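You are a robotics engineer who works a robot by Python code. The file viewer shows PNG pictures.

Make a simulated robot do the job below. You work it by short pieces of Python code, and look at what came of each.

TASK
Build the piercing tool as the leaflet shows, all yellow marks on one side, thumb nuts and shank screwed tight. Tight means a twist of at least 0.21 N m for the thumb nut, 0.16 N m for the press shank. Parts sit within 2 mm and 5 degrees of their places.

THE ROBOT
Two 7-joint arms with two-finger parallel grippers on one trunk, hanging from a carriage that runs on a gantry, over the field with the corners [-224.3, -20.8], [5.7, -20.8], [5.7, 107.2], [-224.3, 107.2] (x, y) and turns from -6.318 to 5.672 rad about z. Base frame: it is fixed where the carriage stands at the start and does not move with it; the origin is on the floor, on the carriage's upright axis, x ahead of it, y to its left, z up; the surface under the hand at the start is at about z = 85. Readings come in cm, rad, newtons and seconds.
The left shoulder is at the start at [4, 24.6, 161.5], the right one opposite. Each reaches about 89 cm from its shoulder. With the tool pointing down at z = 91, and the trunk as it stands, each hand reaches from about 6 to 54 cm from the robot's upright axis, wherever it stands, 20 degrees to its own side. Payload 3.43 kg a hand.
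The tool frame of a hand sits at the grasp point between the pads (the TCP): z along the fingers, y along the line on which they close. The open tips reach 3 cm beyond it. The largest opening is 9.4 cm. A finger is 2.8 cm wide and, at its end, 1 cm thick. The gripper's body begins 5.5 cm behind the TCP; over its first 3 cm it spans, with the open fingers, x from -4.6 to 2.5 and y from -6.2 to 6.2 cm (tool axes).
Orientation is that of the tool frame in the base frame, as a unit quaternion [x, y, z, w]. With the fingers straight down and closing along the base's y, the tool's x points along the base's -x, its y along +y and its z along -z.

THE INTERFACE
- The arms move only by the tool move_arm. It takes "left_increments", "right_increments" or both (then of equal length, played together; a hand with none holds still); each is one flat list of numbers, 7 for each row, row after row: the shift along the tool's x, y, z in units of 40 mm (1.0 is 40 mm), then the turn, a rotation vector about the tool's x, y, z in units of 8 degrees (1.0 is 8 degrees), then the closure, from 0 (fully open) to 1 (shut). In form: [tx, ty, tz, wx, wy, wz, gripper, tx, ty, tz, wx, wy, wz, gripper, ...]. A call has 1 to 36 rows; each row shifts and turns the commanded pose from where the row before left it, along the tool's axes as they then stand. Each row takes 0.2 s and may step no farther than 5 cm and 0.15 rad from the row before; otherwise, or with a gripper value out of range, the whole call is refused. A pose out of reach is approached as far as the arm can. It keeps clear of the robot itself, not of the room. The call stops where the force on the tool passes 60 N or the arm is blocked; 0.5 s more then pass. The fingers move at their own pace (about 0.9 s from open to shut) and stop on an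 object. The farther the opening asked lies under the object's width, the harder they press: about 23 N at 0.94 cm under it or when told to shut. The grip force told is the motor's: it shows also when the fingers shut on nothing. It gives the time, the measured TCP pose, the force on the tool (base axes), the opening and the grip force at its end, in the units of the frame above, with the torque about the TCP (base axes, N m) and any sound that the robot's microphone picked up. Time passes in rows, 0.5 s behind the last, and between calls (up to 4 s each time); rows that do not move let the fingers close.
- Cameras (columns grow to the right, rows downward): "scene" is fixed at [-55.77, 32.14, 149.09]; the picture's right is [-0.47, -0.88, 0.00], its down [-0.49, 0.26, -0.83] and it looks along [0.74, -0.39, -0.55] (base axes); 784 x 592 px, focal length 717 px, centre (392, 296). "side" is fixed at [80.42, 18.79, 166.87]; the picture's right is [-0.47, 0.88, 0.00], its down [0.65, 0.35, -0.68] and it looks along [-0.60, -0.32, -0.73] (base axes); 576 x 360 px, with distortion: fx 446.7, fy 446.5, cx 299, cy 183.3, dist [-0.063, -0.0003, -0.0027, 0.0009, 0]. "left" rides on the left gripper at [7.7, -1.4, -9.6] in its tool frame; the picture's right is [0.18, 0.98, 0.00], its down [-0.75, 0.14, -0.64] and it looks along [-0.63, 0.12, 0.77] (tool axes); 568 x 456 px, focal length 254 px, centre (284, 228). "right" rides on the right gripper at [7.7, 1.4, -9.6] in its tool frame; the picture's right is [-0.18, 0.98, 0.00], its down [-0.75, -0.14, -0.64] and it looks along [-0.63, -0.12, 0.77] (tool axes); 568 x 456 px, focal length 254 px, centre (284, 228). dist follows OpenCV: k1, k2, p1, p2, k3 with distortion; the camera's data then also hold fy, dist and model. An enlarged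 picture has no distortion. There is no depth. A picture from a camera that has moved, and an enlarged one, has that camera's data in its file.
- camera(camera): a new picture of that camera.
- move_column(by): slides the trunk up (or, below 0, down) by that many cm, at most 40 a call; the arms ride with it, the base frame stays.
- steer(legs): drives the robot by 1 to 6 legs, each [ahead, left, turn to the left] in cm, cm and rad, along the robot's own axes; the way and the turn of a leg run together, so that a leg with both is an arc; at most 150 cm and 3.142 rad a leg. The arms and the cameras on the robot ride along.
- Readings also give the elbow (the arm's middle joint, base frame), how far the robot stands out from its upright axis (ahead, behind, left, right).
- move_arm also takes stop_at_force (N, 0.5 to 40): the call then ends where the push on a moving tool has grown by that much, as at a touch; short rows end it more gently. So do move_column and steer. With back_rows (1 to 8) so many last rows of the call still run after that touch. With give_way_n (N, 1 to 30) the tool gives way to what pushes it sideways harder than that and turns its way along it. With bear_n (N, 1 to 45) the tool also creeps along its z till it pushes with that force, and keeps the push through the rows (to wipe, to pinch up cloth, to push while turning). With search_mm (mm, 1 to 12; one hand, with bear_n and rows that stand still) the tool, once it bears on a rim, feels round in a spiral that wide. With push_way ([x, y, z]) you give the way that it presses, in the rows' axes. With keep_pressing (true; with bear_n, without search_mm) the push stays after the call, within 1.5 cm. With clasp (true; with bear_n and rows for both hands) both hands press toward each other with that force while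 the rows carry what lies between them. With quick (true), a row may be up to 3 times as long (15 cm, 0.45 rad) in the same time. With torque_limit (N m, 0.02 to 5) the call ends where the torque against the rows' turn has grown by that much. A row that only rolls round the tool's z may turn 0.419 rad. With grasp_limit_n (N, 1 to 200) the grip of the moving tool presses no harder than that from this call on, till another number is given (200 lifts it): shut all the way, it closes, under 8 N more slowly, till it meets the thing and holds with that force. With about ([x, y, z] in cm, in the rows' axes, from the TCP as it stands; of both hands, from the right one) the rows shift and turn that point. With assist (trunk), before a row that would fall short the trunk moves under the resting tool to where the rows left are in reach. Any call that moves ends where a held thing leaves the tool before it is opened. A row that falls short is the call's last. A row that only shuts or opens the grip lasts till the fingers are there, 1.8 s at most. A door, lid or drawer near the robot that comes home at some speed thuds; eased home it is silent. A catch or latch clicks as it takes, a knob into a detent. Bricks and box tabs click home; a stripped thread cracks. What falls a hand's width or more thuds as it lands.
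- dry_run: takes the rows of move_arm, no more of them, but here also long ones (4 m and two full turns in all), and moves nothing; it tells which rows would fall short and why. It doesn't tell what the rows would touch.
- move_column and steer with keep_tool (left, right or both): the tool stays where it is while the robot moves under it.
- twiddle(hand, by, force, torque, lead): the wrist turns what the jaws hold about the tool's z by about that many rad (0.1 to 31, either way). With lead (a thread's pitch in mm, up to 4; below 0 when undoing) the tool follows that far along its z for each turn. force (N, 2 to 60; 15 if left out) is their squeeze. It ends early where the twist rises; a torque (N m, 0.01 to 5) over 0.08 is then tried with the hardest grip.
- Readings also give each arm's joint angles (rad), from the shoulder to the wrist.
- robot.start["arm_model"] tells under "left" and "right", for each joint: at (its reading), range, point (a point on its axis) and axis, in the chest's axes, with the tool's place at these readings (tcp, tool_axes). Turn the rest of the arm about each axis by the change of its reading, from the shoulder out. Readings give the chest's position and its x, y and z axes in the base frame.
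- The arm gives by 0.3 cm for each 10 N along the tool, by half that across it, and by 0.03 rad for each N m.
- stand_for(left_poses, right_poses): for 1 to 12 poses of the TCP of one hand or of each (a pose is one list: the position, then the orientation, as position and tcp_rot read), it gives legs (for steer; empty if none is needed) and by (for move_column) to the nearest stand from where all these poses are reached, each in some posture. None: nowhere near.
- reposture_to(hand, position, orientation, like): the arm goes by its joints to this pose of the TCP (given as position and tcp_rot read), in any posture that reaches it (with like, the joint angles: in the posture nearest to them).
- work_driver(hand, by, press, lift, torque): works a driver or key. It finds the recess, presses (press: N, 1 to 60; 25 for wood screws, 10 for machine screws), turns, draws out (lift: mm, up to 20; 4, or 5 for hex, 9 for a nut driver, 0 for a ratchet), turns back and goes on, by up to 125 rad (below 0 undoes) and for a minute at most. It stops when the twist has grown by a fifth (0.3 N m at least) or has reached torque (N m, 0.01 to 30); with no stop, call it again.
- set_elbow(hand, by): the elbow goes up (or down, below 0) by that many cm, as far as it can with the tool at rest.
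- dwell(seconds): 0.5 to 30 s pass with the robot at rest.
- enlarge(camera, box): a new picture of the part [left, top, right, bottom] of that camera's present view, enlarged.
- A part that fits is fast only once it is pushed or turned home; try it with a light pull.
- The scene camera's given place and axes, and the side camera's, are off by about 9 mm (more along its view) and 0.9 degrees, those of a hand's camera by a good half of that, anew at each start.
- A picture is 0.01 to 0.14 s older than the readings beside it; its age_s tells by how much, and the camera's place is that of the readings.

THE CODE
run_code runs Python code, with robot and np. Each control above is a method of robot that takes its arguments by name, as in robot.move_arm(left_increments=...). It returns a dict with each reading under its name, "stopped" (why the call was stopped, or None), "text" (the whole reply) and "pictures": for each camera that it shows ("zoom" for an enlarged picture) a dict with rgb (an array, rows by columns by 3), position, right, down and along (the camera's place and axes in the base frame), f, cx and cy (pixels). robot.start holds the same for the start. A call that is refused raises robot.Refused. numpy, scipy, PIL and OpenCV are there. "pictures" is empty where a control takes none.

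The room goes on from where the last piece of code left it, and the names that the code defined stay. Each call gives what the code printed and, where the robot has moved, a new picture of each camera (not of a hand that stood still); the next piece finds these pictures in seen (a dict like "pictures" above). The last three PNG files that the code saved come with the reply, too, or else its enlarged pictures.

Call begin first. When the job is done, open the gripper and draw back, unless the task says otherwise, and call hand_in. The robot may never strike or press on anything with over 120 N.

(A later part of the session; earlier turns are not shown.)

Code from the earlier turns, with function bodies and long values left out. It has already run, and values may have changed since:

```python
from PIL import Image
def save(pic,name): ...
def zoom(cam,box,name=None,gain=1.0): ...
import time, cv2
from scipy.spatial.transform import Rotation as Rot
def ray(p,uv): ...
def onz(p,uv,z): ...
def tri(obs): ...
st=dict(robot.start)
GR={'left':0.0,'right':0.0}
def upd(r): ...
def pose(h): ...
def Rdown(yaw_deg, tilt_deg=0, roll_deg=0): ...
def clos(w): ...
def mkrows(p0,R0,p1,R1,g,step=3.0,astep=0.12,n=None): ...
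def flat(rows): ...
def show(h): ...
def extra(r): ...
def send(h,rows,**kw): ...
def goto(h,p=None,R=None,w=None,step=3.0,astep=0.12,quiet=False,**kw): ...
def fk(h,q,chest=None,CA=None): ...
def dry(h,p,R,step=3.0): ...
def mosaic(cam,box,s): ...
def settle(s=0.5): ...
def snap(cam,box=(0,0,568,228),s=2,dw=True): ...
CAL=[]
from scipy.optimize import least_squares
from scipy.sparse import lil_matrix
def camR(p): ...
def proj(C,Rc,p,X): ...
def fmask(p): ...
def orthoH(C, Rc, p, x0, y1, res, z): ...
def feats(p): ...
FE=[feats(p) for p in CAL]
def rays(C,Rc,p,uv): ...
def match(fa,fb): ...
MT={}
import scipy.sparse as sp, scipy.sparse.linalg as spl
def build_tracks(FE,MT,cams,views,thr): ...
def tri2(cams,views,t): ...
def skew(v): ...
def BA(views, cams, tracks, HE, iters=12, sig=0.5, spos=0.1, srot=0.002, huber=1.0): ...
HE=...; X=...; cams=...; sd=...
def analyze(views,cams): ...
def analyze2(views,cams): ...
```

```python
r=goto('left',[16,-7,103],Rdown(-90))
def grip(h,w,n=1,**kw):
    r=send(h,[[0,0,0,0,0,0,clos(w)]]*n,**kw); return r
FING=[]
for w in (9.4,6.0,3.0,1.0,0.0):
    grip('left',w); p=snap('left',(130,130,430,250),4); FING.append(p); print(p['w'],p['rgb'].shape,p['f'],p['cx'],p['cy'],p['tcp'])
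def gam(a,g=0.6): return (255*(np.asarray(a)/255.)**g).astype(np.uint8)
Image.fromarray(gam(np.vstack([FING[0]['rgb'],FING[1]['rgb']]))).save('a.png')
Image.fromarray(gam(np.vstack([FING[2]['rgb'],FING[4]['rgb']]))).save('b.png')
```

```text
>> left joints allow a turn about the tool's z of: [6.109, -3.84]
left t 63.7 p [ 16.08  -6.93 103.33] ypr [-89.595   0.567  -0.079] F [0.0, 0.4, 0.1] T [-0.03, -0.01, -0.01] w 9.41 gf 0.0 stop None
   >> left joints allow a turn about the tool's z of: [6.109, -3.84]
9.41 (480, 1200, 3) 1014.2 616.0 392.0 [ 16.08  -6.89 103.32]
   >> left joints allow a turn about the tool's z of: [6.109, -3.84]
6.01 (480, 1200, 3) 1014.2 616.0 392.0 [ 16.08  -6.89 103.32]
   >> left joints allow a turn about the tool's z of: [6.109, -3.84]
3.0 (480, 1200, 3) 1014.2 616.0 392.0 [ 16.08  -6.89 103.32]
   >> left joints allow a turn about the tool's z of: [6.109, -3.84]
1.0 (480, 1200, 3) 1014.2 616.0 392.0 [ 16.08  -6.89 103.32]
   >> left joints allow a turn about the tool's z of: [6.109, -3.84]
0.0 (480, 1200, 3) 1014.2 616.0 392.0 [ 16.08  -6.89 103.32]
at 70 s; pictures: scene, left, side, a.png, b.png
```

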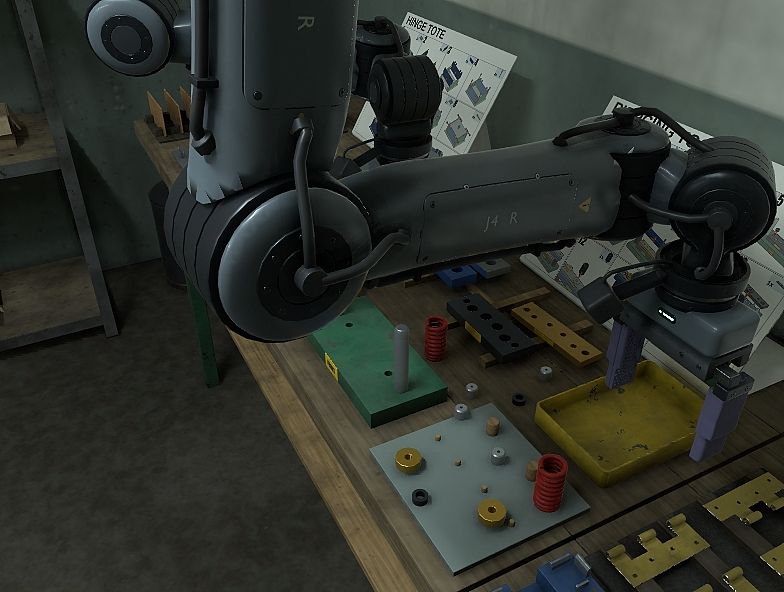

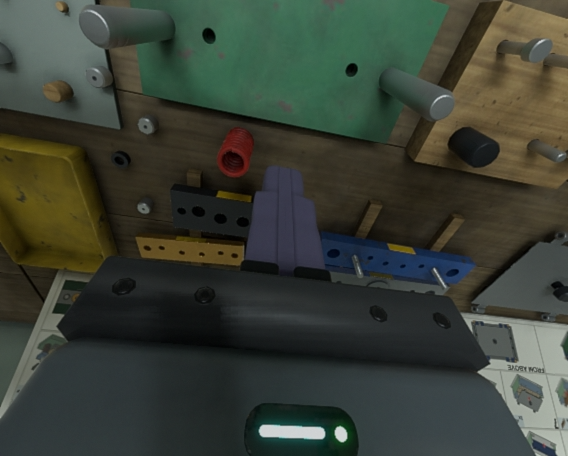

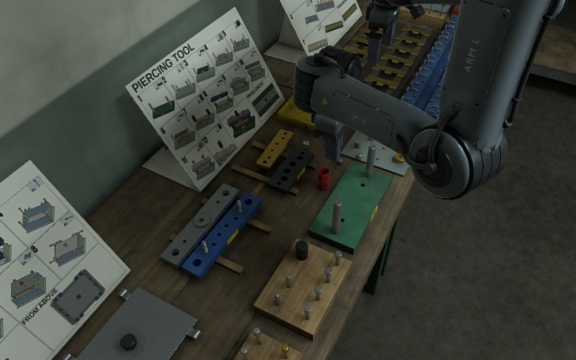

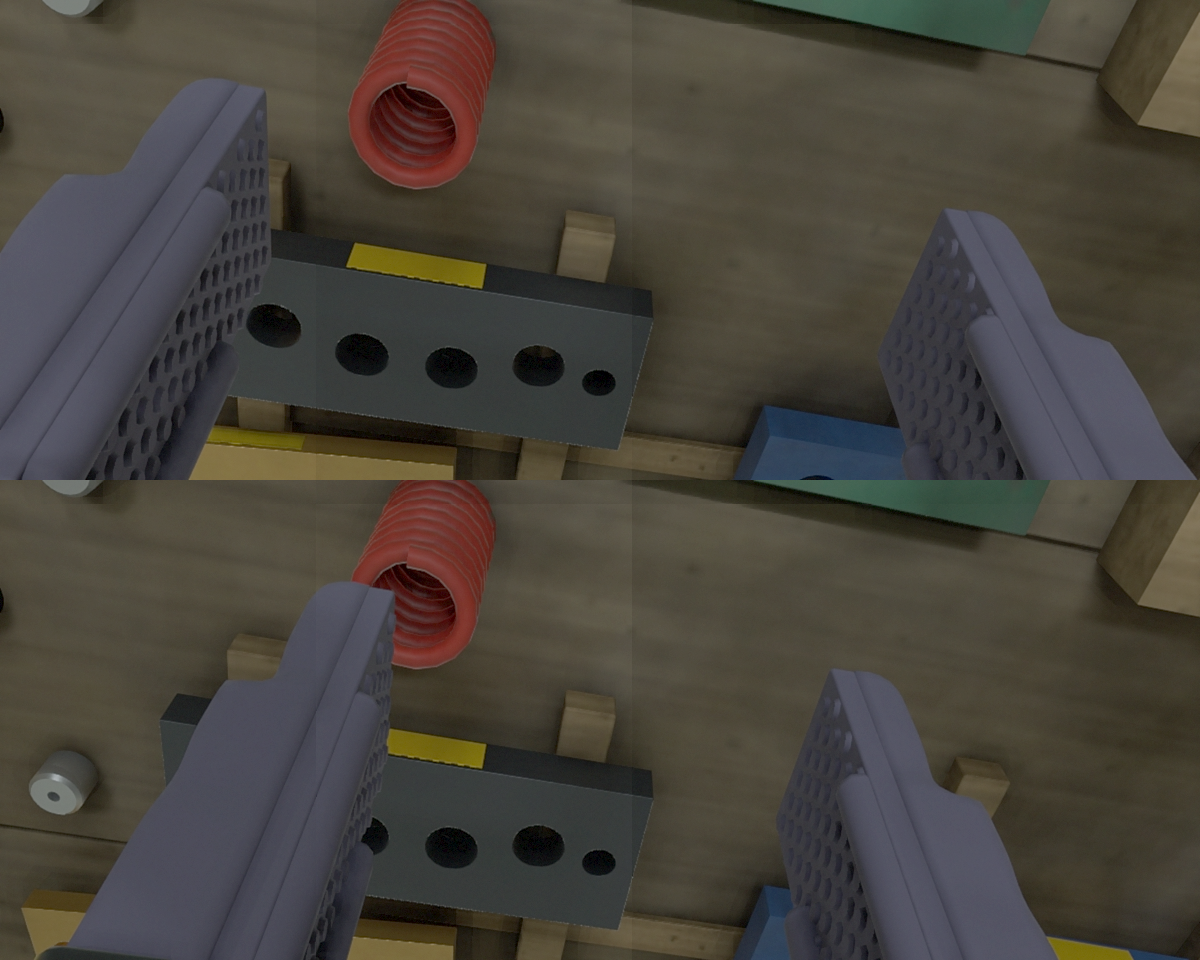

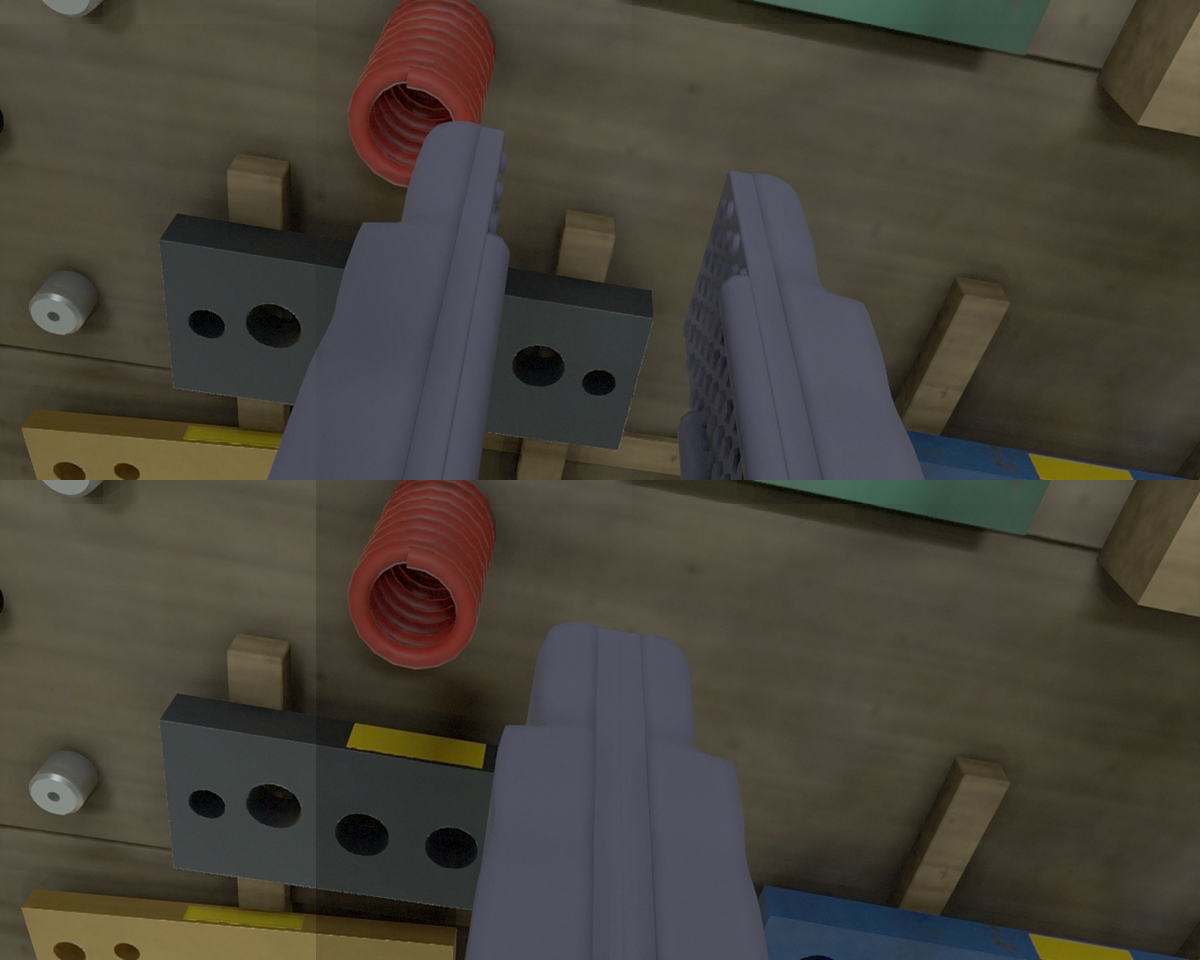

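```python
RTC={};TC={}
def he_from(views,cams,h):
    vs=[(v,c) for v,c in zip(views,cams) if v['cam']==h]
    Rn=Rot.concatenate([Rot.from_matrix(Rot.from_quat(v['quat']).as_matrix().T@camR(v)) for v,c in vs]).mean()
    Rm=Rot.concatenate([Rot.from_matrix(Rot.from_quat(v['quat']).as_matrix().T@c[1]) for v,c in vs]).mean()
    tn=np.mean([Rot.from_quat(v['quat']).inv().apply(v['position']-v['tcp']) for v,c in vs],0)
    return Rn.as_matrix(),Rm.as_matrix(),tn
Rn,Rm,tn=he_from(CAL,cams,'left');print(Rn.T,Rm.T,tn)
Ct=np.array([7.655,-1.35,-10.06])
def ftri(obs,sgn,Ct,Rm):
    A=np.zeros((3,3));b=np.zeros(3);L=[]
    for p,uv in obs:
        d=rays(Ct,Rm,p,np.array(uv,float));o=Ct-np.array([0,sgn*p['w']/2,0]);M=np.eye(3)-np.outer(d,d);A+=M;b+=M@o;L.append((M,o))
    X=np.linalg.solve(A,b);return X,[round(float(np.linalg.norm(M@(X-o))),3) for M,o in L]
print(ftri([(FING[0],(265,90)),(FING[1],(394,111)),(FING[2],(503,131))],-1,Ct,Rm))
print(ftri([(FING[0],(946,210)),(FING[1],(833,190)),(FING[2],(730,172))],1,Ct,Rm))
print(ftri([(FING[0],(879,358)),(FING[1],(777,340)),(FING[2],(684,325))],1,Ct,Rm))
def crop(p,uv,r=40,k=5,g=0.6):
    u,v=int(uv[0]),int(uv[1]);a=np.pad(p['rgb'],((r,r),(r,r),(0,0)))[v:v+2*r,u:u+2*r]
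    return cv2.resize(gam(a,g),None,fx=k,fy=k,interpolation=cv2.INTER_CUBIC)
rowsim=[np.hstack([crop(FING[i],uv,30,5) for i,uv in enumerate(L)]) for L in ([(265,90),(394,111),(503,131)],[(946,210),(833,190),(730,172)],[(879,358),(777,340),(684,325)])]
Image.fromarray(np.vstack(rowsim)).save('a.png')
```

```text
[[ 0.184  0.983 -0.   ]
 [-0.754  0.141 -0.642]
 [-0.631  0.118  0.767]] [[ 0.189  0.982 -0.005]
 [-0.756  0.142 -0.639]
 [-0.627  0.125  0.769]] [ 7.604 -1.49  -9.696]
(array([ 1.308, -0.137,  3.016]), [0.011, 0.014, 0.004])
(array([1.4  , 0.049, 2.785]), [0.002, 0.001, 0.001])
(array([-1.267,  0.017,  2.729]), [0.027, 0.009, 0.018])
at 70 s; pictures: a.png
```

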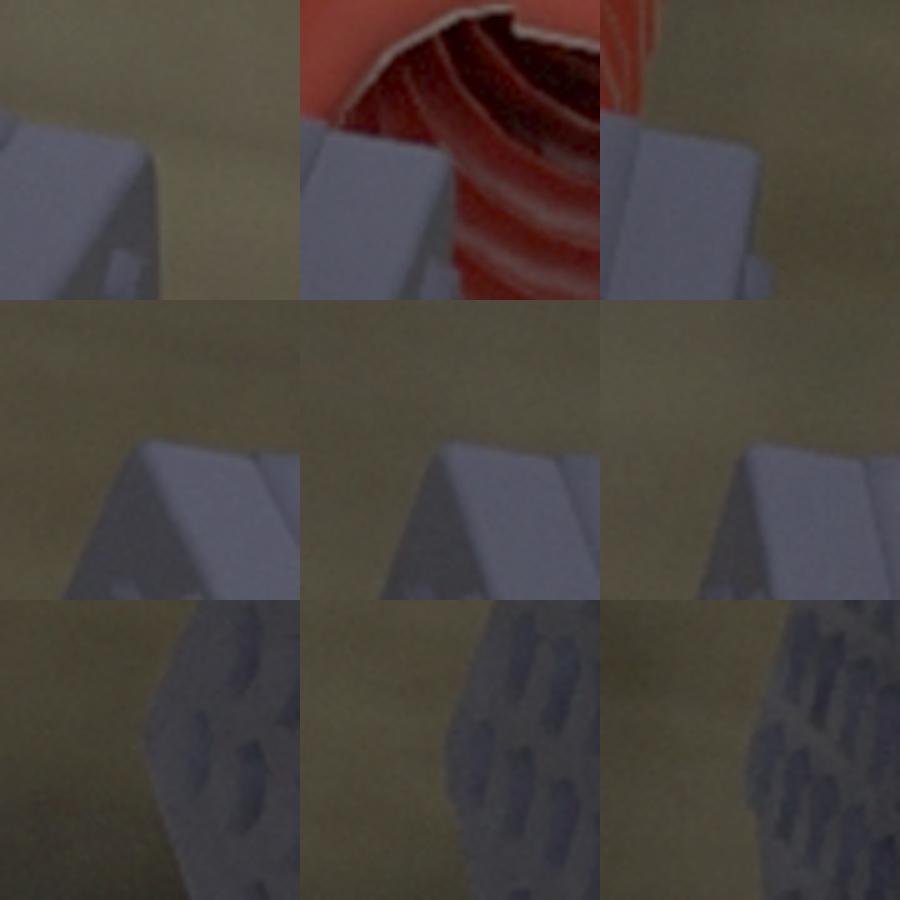

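```python
grip('left',9.4)
DZ=-0.11
for v,c in zip(CAL,cams): v['C']=c[0]+[0,0,DZ];v['R']=c[1]
RTC['left']=Rm;TC['left']=np.array([7.68,-1.33,-9.97])
RNOM={'left':Rn};TNOM={'left':tn}
MAPX=X+[0,0,DZ]
for nm,box in [('table',(16,30,-18,-10)),('base',(4,28,-7,4)),('blue',(25,48,-25,-21)),('block',(31,46,-7,4)),('sheet',(-18,0,-10,4)),('die',(8,21,-23,-17))]:
    m=(MAPX[:,0]>box[0])&(MAPX[:,0]<box[1])&(MAPX[:,1]>box[2])&(MAPX[:,1]<box[3]);print(nm,m.sum(),np.percentile(MAPX[m,2],[25,50,75]) if m.any() else '')
def ortho(p,box,z,res=0.02,g=0.6,grid=1.0):
    x0,x1,y0,y1=box
    H=orthoH(p['C'],p['R'],p,x0,y1,res,z)
    o=cv2.warpPerspective(p['rgb'],H,(int((x1-x0)/res),int((y1-y0)/res)),flags=cv2.INTER_CUBIC|cv2.WARP_INVERSE_MAP)
    o=gam(o,g).copy()
    if grid:
        for x in np.arange(np.ceil(x0/grid)*grid,x1,grid):
            i=int(round((x-x0)/res));cv2.line(o,(i,0),(i,8),(255,255,0),1);
            if round(x/grid)%2==0: cv2.putText(o,'%g'%round(x,2),(i-8,20),0,0.4,(255,255,0),1)
        for y in np.arange(np.ceil(y0/grid)*grid,y1,grid):
            j=int(round((y1-y)/res));cv2.line(o,(0,j),(8,j),(255,255,0),1)
            if round(y/grid)%2==0: cv2.putText(o,'%g'%round(y,2),(10,j+4),0,0.4,(255,255,0),1)
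    return o
def sv(a,n='a.png'): Image.fromarray(np.ascontiguousarray(a)).save(n)
sv(np.vstack([ortho(CAL[1],(0,50,-12,7),88.1,0.04),ortho(CAL[18],(0,50,-12,7),88.1,0.04)]),'a.png')
sv(np.vstack([ortho(CAL[9],(0,50,-33,-14),87.6,0.04),ortho(CAL[10],(0,50,-33,-14),87.6,0.04)]),'b.png')
sv(ortho(CAL[20],(-22,18,-24,6),86.5,0.04),'c.png')
```

```text
>> left joints allow a turn about the tool's z of: [6.109, -3.84]
table 131 [84.952 84.993 85.055]
base 14 [87.452 87.465 87.47 ]
blue 26 [87.753 87.766 87.794]
block 156 [87.975 87.988 88.01 ]
sheet 10 [85.798 86.16  87.173]
die 8 [87.5   87.808 87.863]
at 71 s; pictures: scene, left, side, a.png, b.png, c.png
```

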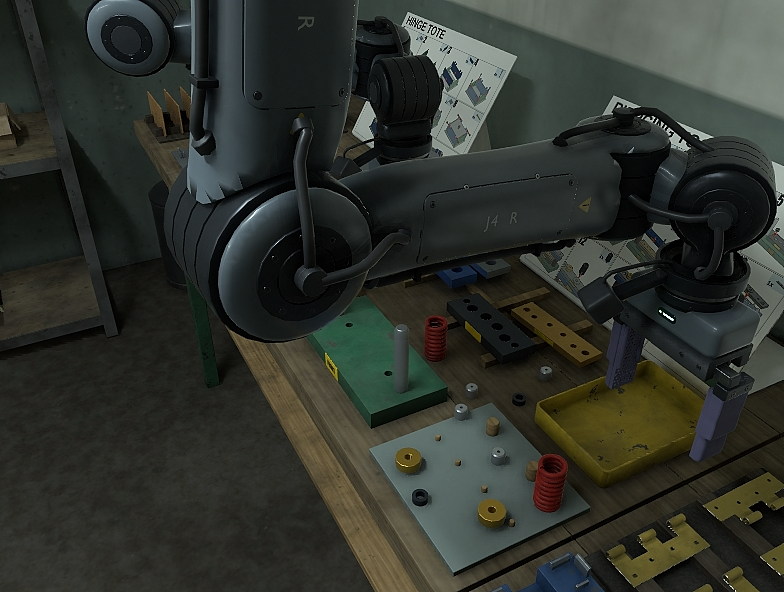

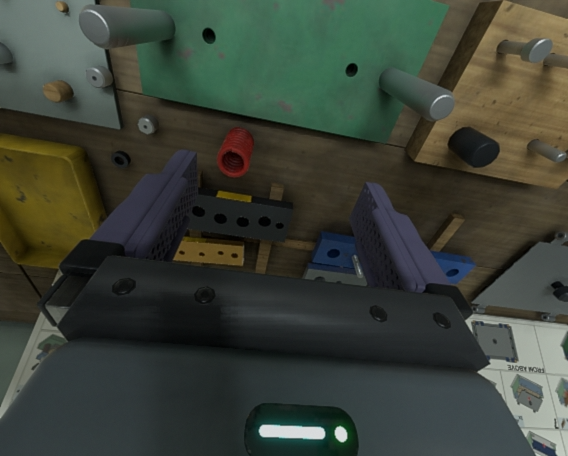

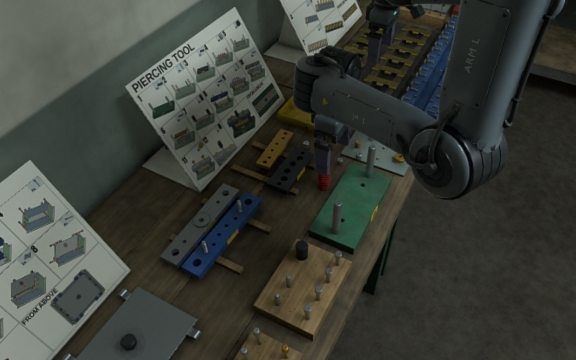

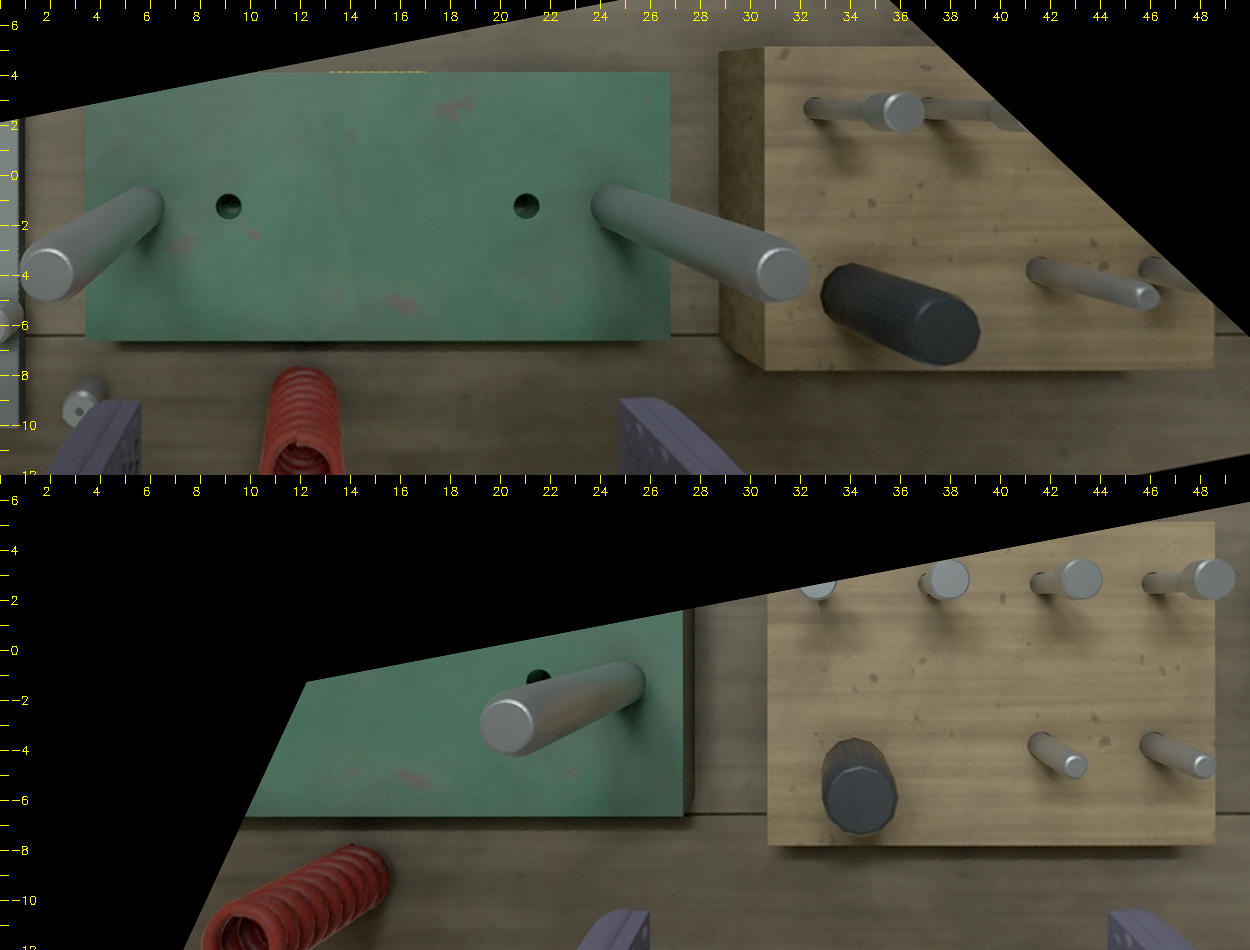

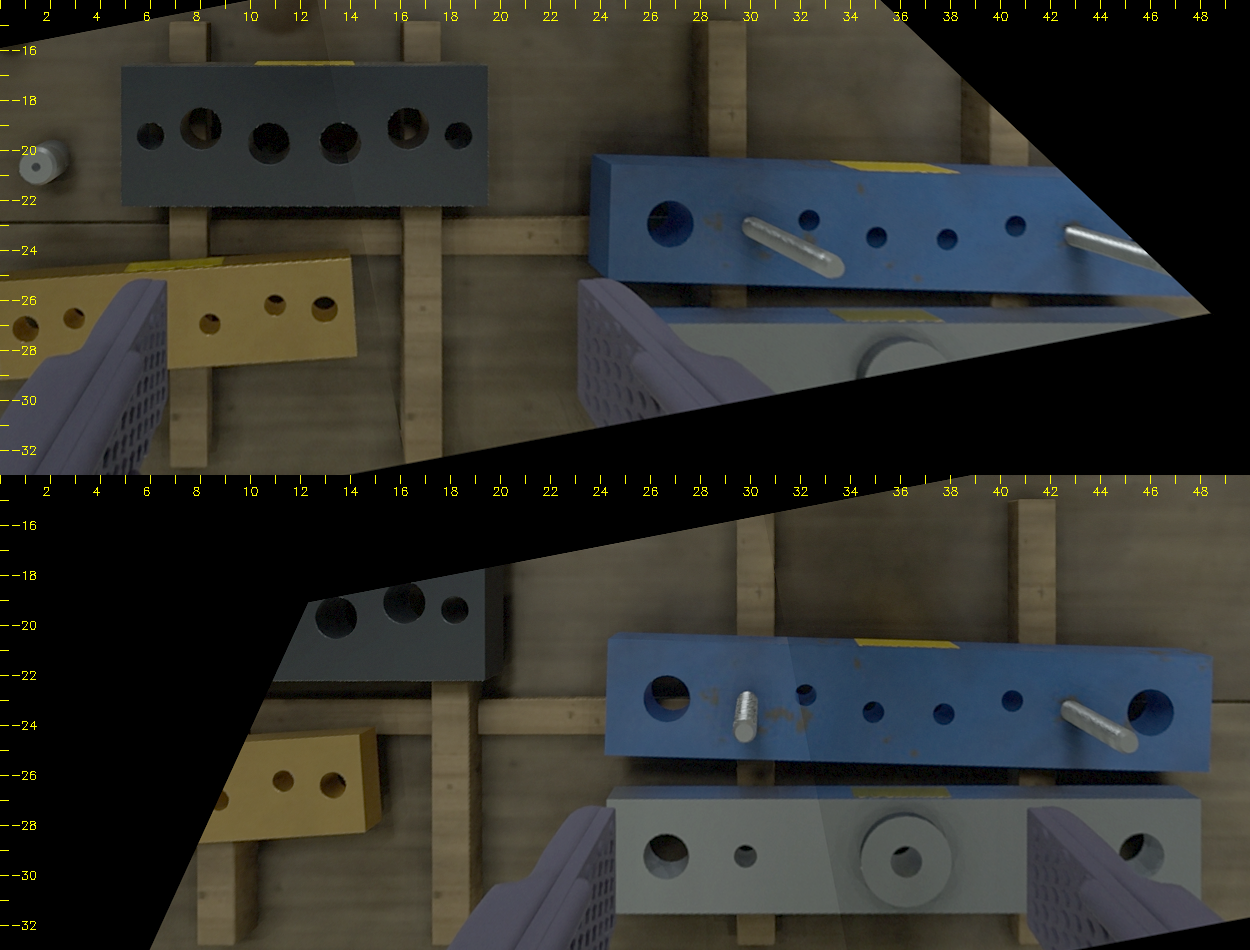

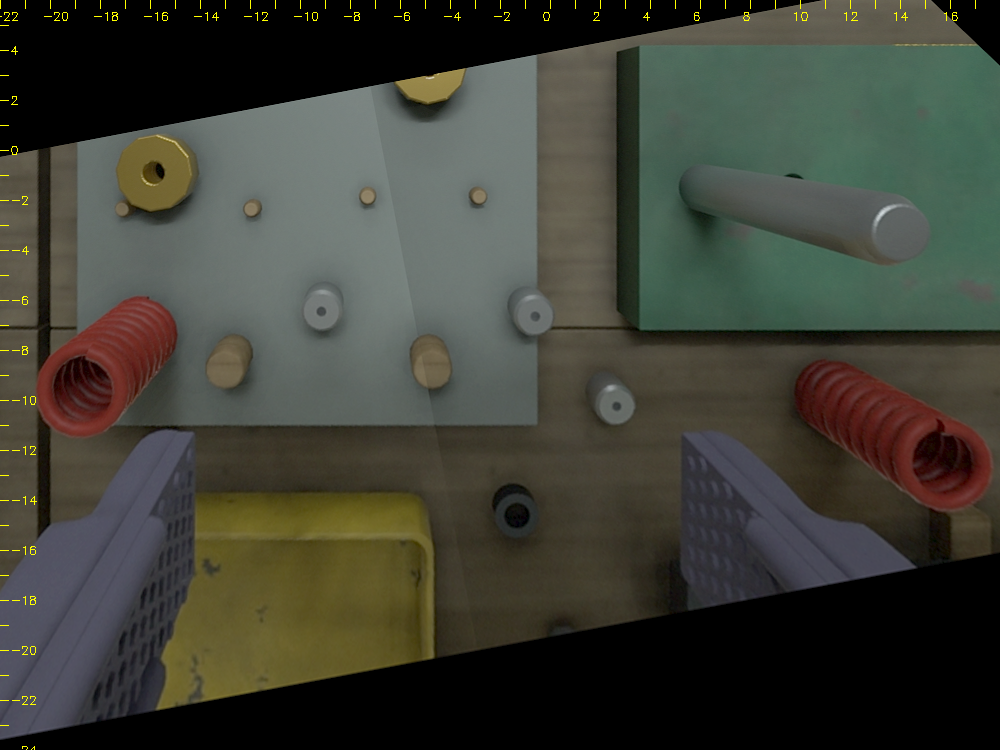

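```python
from scipy.ndimage import map_coordinates, gaussian_filter1d
def logimg(p):
    if '_L' not in p: p['_L']=cv2.GaussianBlur(np.log(p['rgb'].astype(np.float32)+6),(0,0),0.7)
    return p['_L']
def edgepts(p,c,r,win,n=72,sign=0,arc=None,mask=None,thr=0.05):
    th=np.linspace(0,2*np.pi,n,endpoint=False) if arc is None else np.radians(np.linspace(arc[0],arc[1],n))
    rr=np.linspace(r-win,r+win,41)
    Pw=np.stack([c[0]+np.cos(th)[:,None]*rr,c[1]+np.sin(th)[:,None]*rr,np.full((n,41),c[2])],-1)
    if ((Pw[0,0]-p['C'])@p['R'])[2]<2: return np.zeros((0,2))
    uv=proj(p['C'],p['R'],p,Pw);L=logimg(p);H,W=L.shape[:2]
    ins=((uv[...,0]>1)&(uv[...,0]<W-2)&(uv[...,1]>1)&(uv[...,1]<H-2)).all(1)
    if mask is not None: ins&=mask[np.clip(uv[:,20,1].astype(int),0,H-1),np.clip(uv[:,20,0].astype(int),0,W-1)]>0
    if not ins.any(): return np.zeros((0,2))
    prof=np.stack([map_coordinates(L[...,k],[uv[...,1],uv[...,0]],order=1,mode='nearest') for k in range(3)],-1)
    prof=np.exp(prof)
    pxs=np.linalg.norm(uv[:,-1]-uv[:,0],axis=1).mean()/40
    g=gaussian_filter1d(prof,max(1.0,0.7/pxs),axis=1,order=1,mode='nearest')/pxs/prof.mean(axis=(1,2),keepdims=True)
    s=np.linalg.norm(g,axis=2)/1.73 if sign==0 else sign*g.mean(2)
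    out=[]
    for i in np.where(ins)[0]:
        k=int(s[i].argmax())
        if k<2 or k>38 or s[i,k]<thr: continue
        a,b,cc=s[i,k-1:k+2];kk=k+0.5*(a-cc)/(a-2*b+cc-1e-12)
        out.append([np.interp(kk,np.arange(41),uv[i,:,0]),np.interp(kk,np.arange(41),uv[i,:,1])])
    return np.array(out).reshape(-1,2)
def fitcirc(views,c,r,wins=(0.25,0.12,0.08),fixz=False,fixr=False,sign=0,usemask=False,arc=None,thr=0.05,maxd=36,verbose=False):
    x=np.array([*c,r],float);free=[0,1]+([] if fixz else [2])+([] if fixr else [3])
    for win in wins:
        O=[];Dd=[];cnt=[]
        for p in views:
            if np.linalg.norm(p['C']-x[:3])>maxd and p['cam'] in('left','right'): cnt.append(0);continue
            if usemask and '_m' not in p: p['_m']=fmask(p)
            e=edgepts(p,x[:3],x[3],min(win,x[3]*0.8),sign=sign,arc=arc,mask=p['_m'] if usemask else None,thr=thr);cnt.append(len(e))
            if len(e)<12: continue
            Dd.append(rays(p['C'],p['R'],p,e));O.append(np.tile(p['C'],(len(e),1)))
        if not O: return None,None
        O=np.vstack(O);Dd=np.vstack(Dd)
        def res(y):
            xx=x.copy();xx[free]=y;Q=O+Dd*((xx[2]-O[:,2])/Dd[:,2])[:,None]
            return np.hypot(Q[:,0]-xx[0],Q[:,1]-xx[1])-xx[3]
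        s=least_squares(res,x[free],loss='cauchy',f_scale=max(0.012,win/6));x[free]=s.x
    e=res(s.x);return x,(int((abs(e)<0.03).sum()),len(e),round(float(np.median(abs(e))),4))
MAP={}
G={'dh1':(9.3,-1.4,87.5,0.5),'dh2':(21.3,-1.4,87.5,0.5),'pil1':(5.8,-1.4,97.5,0.6),'pil2':(24.8,-1.4,97.5,0.6),
 'die_a':(6.05,-19.35,87.8,.53),'die1':(8.05,-19.05,87.8,.8),'die2':(10.75,-19.65,87.8,.8),'die3':(13.5,-19.65,87.8,.8),'die4':(16.2,-19.05,87.8,.8),'die_b':(18.2,-19.35,87.8,.53),
 'st_a':(1.0,-27.1,87.2,.53),'st1':(2.9,-26.8,87.2,.42),'st3':(8.4,-27.0,87.2,.42),'st4':(11.1,-26.25,87.2,.42),'st_b':(13.1,-26.4,87.2,.53),
 'bl_a':(26.7,-22.85,87.8,.92),'bl1':(32.2,-22.7,87.8,.42),'bl2':(34.9,-23.4,87.8,.42),'bl3':(37.7,-23.5,87.8,.42),'bl4':(40.4,-23,87.8,.42),'bl_b':(45.9,-23.4,87.8,.92),
 'gr_a':(26.6,-29.3,87.4,.9),'gr1':(29.8,-29.3,87.4,.45),'gr_b':(45.7,-29.3,87.4,.9),'grc':(36.15,-29.2,87.9,.6)}
for k,g in G.items():
    x,q=fitcirc(CAL,g[:3],g[3],usemask=True,wins=(0.3,0.15,0.08));MAP[k]=x;print(k,x,q)
```

```text
dh1 [ 9.049 -1.358 87.439  0.542] (532, 535, 0.0062)
dh2 [21.259 -1.344 87.452  0.543] (827, 827, 0.0039)
pil1 [ 5.563 -1.398 97.137  0.65 ] (156, 216, 0.0153)
pil2 [24.762 -1.346 97.108  0.68 ] (322, 517, 0.0217)
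die_a [  6.06  -19.388  87.747   0.55 ] (430, 434, 0.0062)
die1 [  8.065 -19.08   87.757   0.834] (571, 574, 0.0069)
die2 [ 10.768 -19.677  87.757   0.836] (767, 779, 0.0067)
die3 [ 13.575 -19.668  87.773   0.837] (989, 1025, 0.007)
die4 [ 16.276 -19.063  87.778   0.836] (1018, 1061, 0.0075)
die_b [ 18.279 -19.359  87.776   0.55 ] (1046, 1080, 0.0071)
st_a None None
st1 None None
st3 [  8.294 -27.193  87.169   0.441] (215, 215, 0.0056)
st4 [ 10.949 -26.408  87.169   0.441] (513, 517, 0.005)
st_b [ 12.967 -26.577  87.17    0.54 ] (576, 576, 0.0043)
bl_a [ 26.687 -22.878  87.769   0.934] (936, 936, 0.0029)
bl1 [ 32.199 -22.738  87.764   0.435] (411, 429, 0.0031)
bl2 [ 34.882 -23.413  87.768   0.435] (346, 346, 0.002)
bl3 [ 37.686 -23.495  87.766   0.435] (216, 216, 0.003)
bl4 [ 40.404 -22.973  87.767   0.436] (144, 144, 0.0029)
bl_b [ 45.899 -23.43   87.773   0.934] (144, 144, 0.0072)
gr_a [ 26.588 -29.365  87.379   0.929] (362, 362, 0.0032)
gr1 [ 29.79  -29.356  87.387   0.47 ] (216, 216, 0.0024)
gr_b None None
grc [ 36.184 -29.329  87.819   0.628] (144, 144, 0.0027)
at 71 s; pictures: none, as the robot has not moved
```

```python
OFF={}
def raw_ests(v):
    h=v['cam'];Rq=Rot.from_quat(v['quat']).as_matrix();Rc=camR(v)@RNOM[h].T
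    pf,Rf,_=fk(h,v['q'],v['chest'],v['ca'].T);U,_,Vt=np.linalg.svd(Rf);Rf=U@Vt
    return [(v['tcp'],Rq),(np.array(v['position'])-Rc@TNOM[h],Rc),(pf,Rf)]
def calib_off(views,h):
    vs=[v for v in views if v['cam']==h];o=[]
    Rt=[v['R']@RTC[h].T for v in vs];Pt=[v['C']-R@TC[h] for v,R in zip(vs,Rt)]
    E=[raw_ests(v) for v in vs]
    for k in range(3):
        dp=np.array([P-e[k][0] for P,e in zip(Pt,E)]);dr=Rot.from_matrix([R@e[k][1].T for R,e in zip(Rt,E)]).as_rotvec()
        o.append((dp.mean(0),dr.mean(0)));print(k,dp.mean(0),dp.std(0),np.degrees(dr.mean(0)),np.degrees(dr.std(0)))
    OFF[h]=o
def fuse(v):
    h=v['cam'];E=raw_ests(v);wp=np.array([[.25,.25,.15],[.3,.3,.25],[.45,.45,.6]]);wr=[.25,.45,.3]
    P=sum(wp[k]*(E[k][0]+OFF[h][k][0]) for k in range(3))
    R=Rot.concatenate([Rot.from_rotvec(OFF[h][k][1])*Rot.from_matrix(E[k][1]) for k in range(3)]).mean(wr)
    return P,R
calib_off(CAL,'left')
print(np.std([fuse(v)[0]-(v['C']-v['R']@RTC['left'].T@TC['left']) for v in CAL],0))
def setpose(p,P,R):
    h=p['cam'];p['P']=np.array(P);p['Rt']=R;p['C']=P+R.apply(TC[h]);p['R']=R.as_matrix()@RTC[h]
def attach(p,cam):
    p['cam']=cam
    p['tcp']=np.array(st[cam+'_position']);p['quat']=np.array(st[cam+'_tcp_rot']);p['q']=np.array(st[cam+'_joint angles'])
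    p['chest']=np.array(st['chest position']);p['ca']=np.array(st['chest axes']);p['w']=st[cam+'_grip_width']
    if cam in OFF: setpose(p,*fuse(p))
    return p
def snap(cam,box=(0,0,568,228),s=2,dw=True):
    if dw: settle()
    p=mosaic(cam,box,s); p['cam']=cam
    if cam in('left','right'): attach(p,cam)
    return p
def est(h):
    p=attach(dict(robot.camera(camera=h)['pictures'][h]),h); return p['P'],p['Rt']
def ypr(R): return (R*Rot.from_quat([0,1,0,0]).inv()).as_euler('ZYX',degrees=True)
def localize(p,circs,wins=(0.2,0.08),spos=(0.05,0.05,0.03),srot=0.0008,usemask=False,quiet=False,sedge=0.03):
    P0_,R0_=fuse(p) if 'P0' not in p else (p['P0'],p['R0']);h=p['cam'];x=np.zeros(6)
    for win in wins:
        setpose(p,P0_+x[:3],Rot.from_rotvec(x[3:])*R0_);E=[]
        for c in circs:
            c=MAP[c] if isinstance(c,str) else c
            e=edgepts(p,c[:3],c[3],min(win,.8*c[3]),mask=fmask(p) if usemask else None)
            if len(e)>=20: E.append((c,e))
        if not E: print('no circles seen');return p
        def res(y):
            R=Rot.from_rotvec(y[3:])*R0_;C=P0_+y[:3]+R.apply(TC[h]);Rc=R.as_matrix()@RTC[h];o=[]
            for c,e in E:
                d=rays(C,Rc,p,e);Q=C+d*((c[2]-C[2])/d[:,2])[:,None];o.append(np.hypot(Q[:,0]-c[0],Q[:,1]-c[1])-c[3])
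            return np.concatenate(o)
        k=max(0.012,win/6)
        def tot(y):
            r=res(y);r=np.sign(r)*k*np.sqrt(np.log1p((r/k)**2));return np.concatenate([r/sedge,y[:3]/spos,y[3:]/srot])
        x=least_squares(tot,x,x_scale=[.05]*3+[.001]*3).x
    setpose(p,P0_+x[:3],Rot.from_rotvec(x[3:])*R0_);r=res(x)
    if not quiet: print('  loc',len(E),'circles, inl %d/%d'%((abs(r)<.025).sum(),len(r)),'corr',x[:3],np.degrees(x[3:]),'-> P',p['P'],'ypr',ypr(p['Rt']))
    return p
def rel(h,d=(0,0,0),rv=(0,0,0),w=None,step=3.0,n=None,R=None,tail=0,**kw):
    # relative move, base axes
    R0=pose(h)[1] if R is None else R
    g=GR[h] if w is None else clos(w)
    rows=mkrows(np.zeros(3),R0,np.array(d,float),Rot.from_rotvec(rv)*R0,g,step,0.12,n)+[[0,0,0,0,0,0,g]]*tail
    return send(h,rows,**kw)
def extra(r):
    keys=('t:','left_','right_','trunk travel','robot x','stands out','chest ','left joints allow','right joints allow')
    for l in r['text'].split('\n'):
        if l.strip() and not l.startswith(keys): print('   >>',l)
CI=['dh1','dh2','die_a','die1','die2','die3','die4','die_b']
p=localize(snap('left'),CI,usemask=True);last=p['P']
for d in [(0.05,0,0),(0.05,0,0),(0.05,0,0),(-0.05,0,0),(0,0.05,0),(0,-0.1,0),(0,0,-0.1),(0.3,0,0),(0,0,1),(0,0,-1),(0,0,0)]:
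    rel('left',d);p=localize(snap('left'),CI,usemask=True,quiet=True);print(d,p['P']-last,ypr(p['Rt']),'fused-vis',fuse(p)[0]-p['P'],p['q']);last=p['P']
```

```text
0 [-0.072 -0.07   0.013] [0.061 0.063 0.067] [0.005 0.001 0.004] [0.078 0.079 0.058]
1 [-0.028 -0.045  0.012] [0.056 0.083 0.047] [ 0.003 -0.     0.002] [0.049 0.054 0.047]
2 [-0.034 -0.111 -0.051] [0.038 0.047 0.027] [-0.009  0.014  0.014] [0.057 0.07  0.061]
[0.029 0.041 0.027]
  loc 6 circles, inl 392/392 corr [ 0.041  0.035 -0.036] [ 0.025 -0.032 -0.005] -> P [ 16.014  -6.881 103.2  ] ypr [-89.61    0.567   0.077]
(0.05, 0, 0) [-0.001  0.002  0.001] [-89.608   0.566   0.079] fused-vis [-0.041 -0.037  0.034] [-0.152  0.213 -0.412  1.738 -1.213 -1.428  1.66 ]
(0.05, 0, 0) [ 0.003 -0.004 -0.002] [-89.608   0.571   0.071] fused-vis [-0.043 -0.033  0.037] [-0.152  0.213 -0.412  1.738 -1.213 -1.428  1.66 ]
(0.05, 0, 0) [ 0.089 -0.037 -0.005] [-89.599   0.55    0.076] fused-vis [ 0.014 -0.01  -0.005] [-0.154  0.213 -0.408  1.738 -1.215 -1.428  1.66 ]
(-0.05, 0, 0) [-0.144 -0.05   0.   ] [-89.599   0.555   0.072] fused-vis [ 0.021 -0.012  0.027] [-0.15   0.211 -0.412  1.735 -1.213 -1.429  1.66 ]
(0, 0.05, 0) [ 0.059  0.093 -0.004] [-89.612   0.553   0.067] fused-vis [-0.042  0.055 -0.004] [-0.154  0.213 -0.412  1.738 -1.213 -1.428  1.66 ]
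(0, -0.1, 0) [-0.067 -0.096  0.004] [-89.613   0.557   0.094] fused-vis [ 0.015 -0.013  0.036] [-0.15   0.211 -0.412  1.735 -1.213 -1.429  1.658]
(0, 0, -0.1) [ 0.066  0.076 -0.102] [-89.607   0.588   0.081] fused-vis [-0.039  0.011 -0.017] [-0.15   0.218 -0.421  1.735 -1.204 -1.422  1.66 ]
(0.3, 0, 0) [ 0.317 -0.045 -0.007] [-89.605   0.576   0.077] fused-vis [ 0.059 -0.033 -0.022] [-0.152  0.222 -0.41   1.737 -1.21  -1.421  1.656]
(0, 0, 1) [-0.049 -0.026  0.958] [-89.603   0.522   0.051] fused-vis [ 0.012 -0.091 -0.043] [-0.19   0.157 -0.332  1.765 -1.237 -1.48   1.602]
(0, 0, -1) [-0.06   0.007 -0.995] [-89.604   0.573   0.127] fused-vis [ 0.044  0.104 -0.095] [-0.161  0.218 -0.41   1.738 -1.173 -1.424  1.618]
(0, 0, 0) [-0.002  0.006  0.013] [-89.613   0.541   0.116] fused-vis [ 0.034  0.08  -0.072] [-0.161  0.218 -0.41   1.74  -1.173 -1.424  1.618]
at 82 s; pictures: scene, side, 238_zoom.png, 241_zoom.png, 242_zoom.png
```

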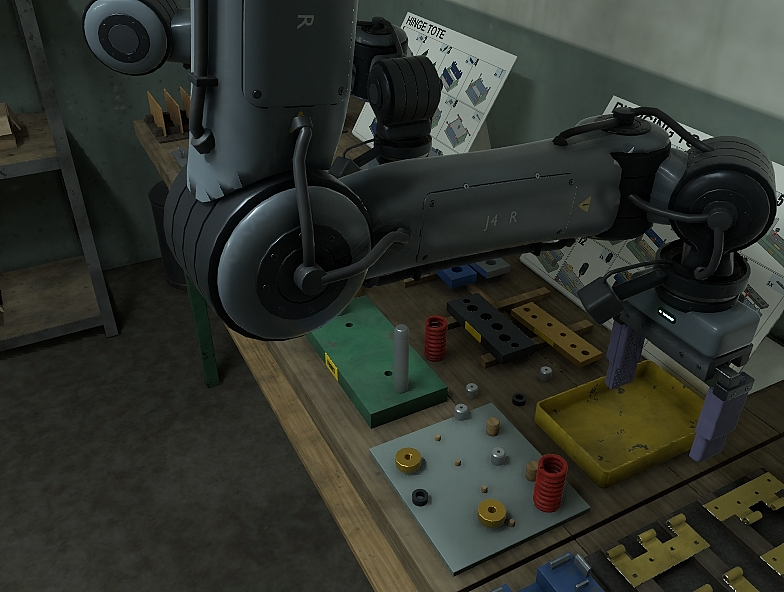

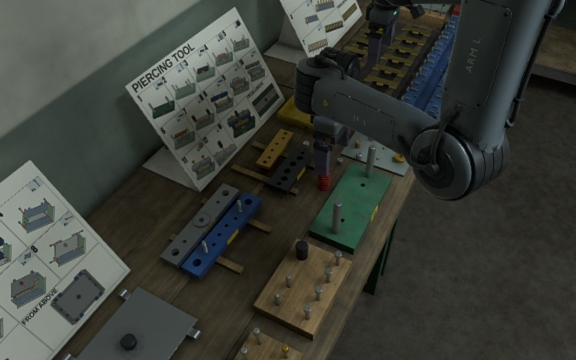

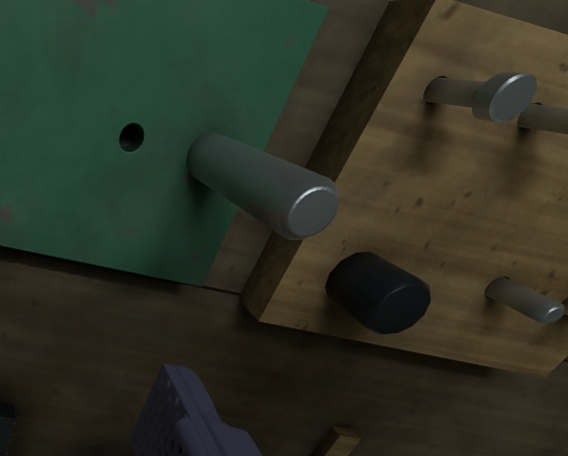

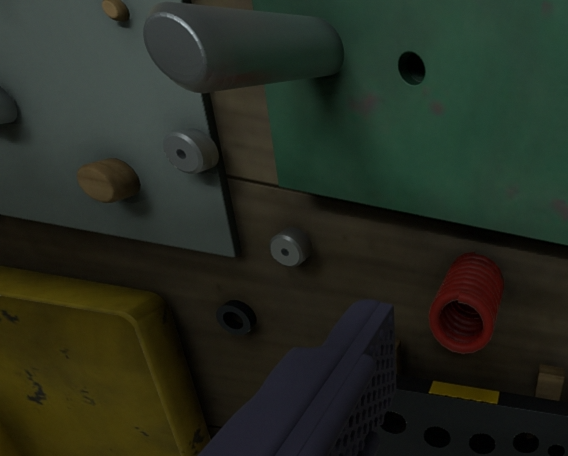

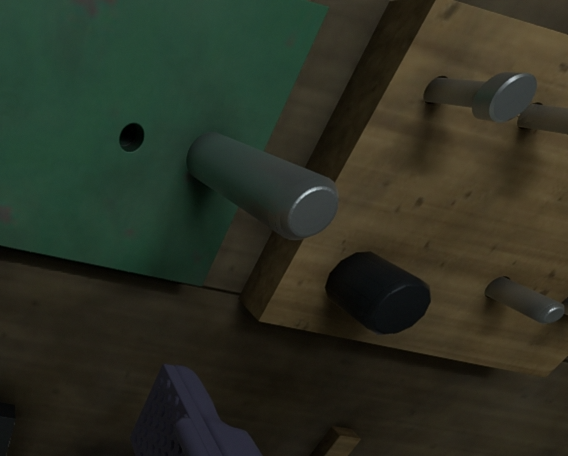

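```python
r=goto('right',[-38,-14,108],Rdown(-90))
r=upd(robot.set_elbow(hand='right',by=14));extra(r);print(st['right_elbow'],st['right_joint angles'])
def go(h,p=None,R=None,w=None,step=3.0,frm=None,quiet=True,tail=0,**kw):
    # absolute move in the map frame, from the fused (or given) pose
    p0,R0=est(h) if frm is None else frm
    if p is None:p=p0
    if R is None:R=R0
    g=GR[h] if w is None else clos(w)
    rows=mkrows(p0,R0,p,R,g,step,0.12)+[[0,0,0,0,0,0,g]]*tail
    while rows:
        r=send(h,rows[:36],**kw); rows=rows[36:]
        if r['stopped']: break
    if not quiet or r['stopped']: show(h)
    return r
V1=[]
for p,yaw in [([40,-6,102],-90),([44,-4,100],-20),([40,-1,101],0),([38,-3,101],-160)]:
    go('left',p,Rdown(yaw),quiet=False);V1.append(snap('left',(0,0,568,228),3))
sv(gam(V1[0]['rgb']),'a.png');sv(gam(V1[2]['rgb']),'b.png')
```

```text
right t 83.8 p [-37.89 -14.04 107.97] ypr [-89.757  -0.001   0.324] F [-0.3, 0.6, 0.7] T [0.0, 0.02, -0.02] w 9.4 gf 0.0 stop None
   >> right hand out of reach, approached as far as the arm can: row 1
[-25.99, 13.92, 128.1] [-0.037, 0.169, 0.138, 1.607, 1.445, -1.749, -1.583]
left t 87.1 p [ 40.03  -5.77 102.07] ypr [-90.162  -0.081   0.243] F [0.8, 0.1, -0.1] T [0.0, -0.01, 0.0] w 9.35 gf 0.1 stop None
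left t 90.2 p [ 44.16  -4.03 100.03] ypr [-19.923   0.226  -0.04 ] F [0.3, -1.1, 1.6] T [0.0, -0.03, 0.0] w 9.35 gf 0.1 stop None
left t 91.7 p [ 40.2   -0.96 101.17] ypr [ 0.23  -0.343 -0.23 ] F [0.0, 0.1, -0.7] T [0.03, 0.03, -0.04] w 9.35 gf 0.0 stop None
left t 97.4 p [ 37.91  -2.82 101.1 ] ypr [-160.19    -0.093   -0.133] F [0.0, -0.2, -0.5] T [0.02, 0.01, 0.0] w 9.35 gf 0.0 stop None
at 98 s; pictures: scene, right, left, side, a.png, b.png
```

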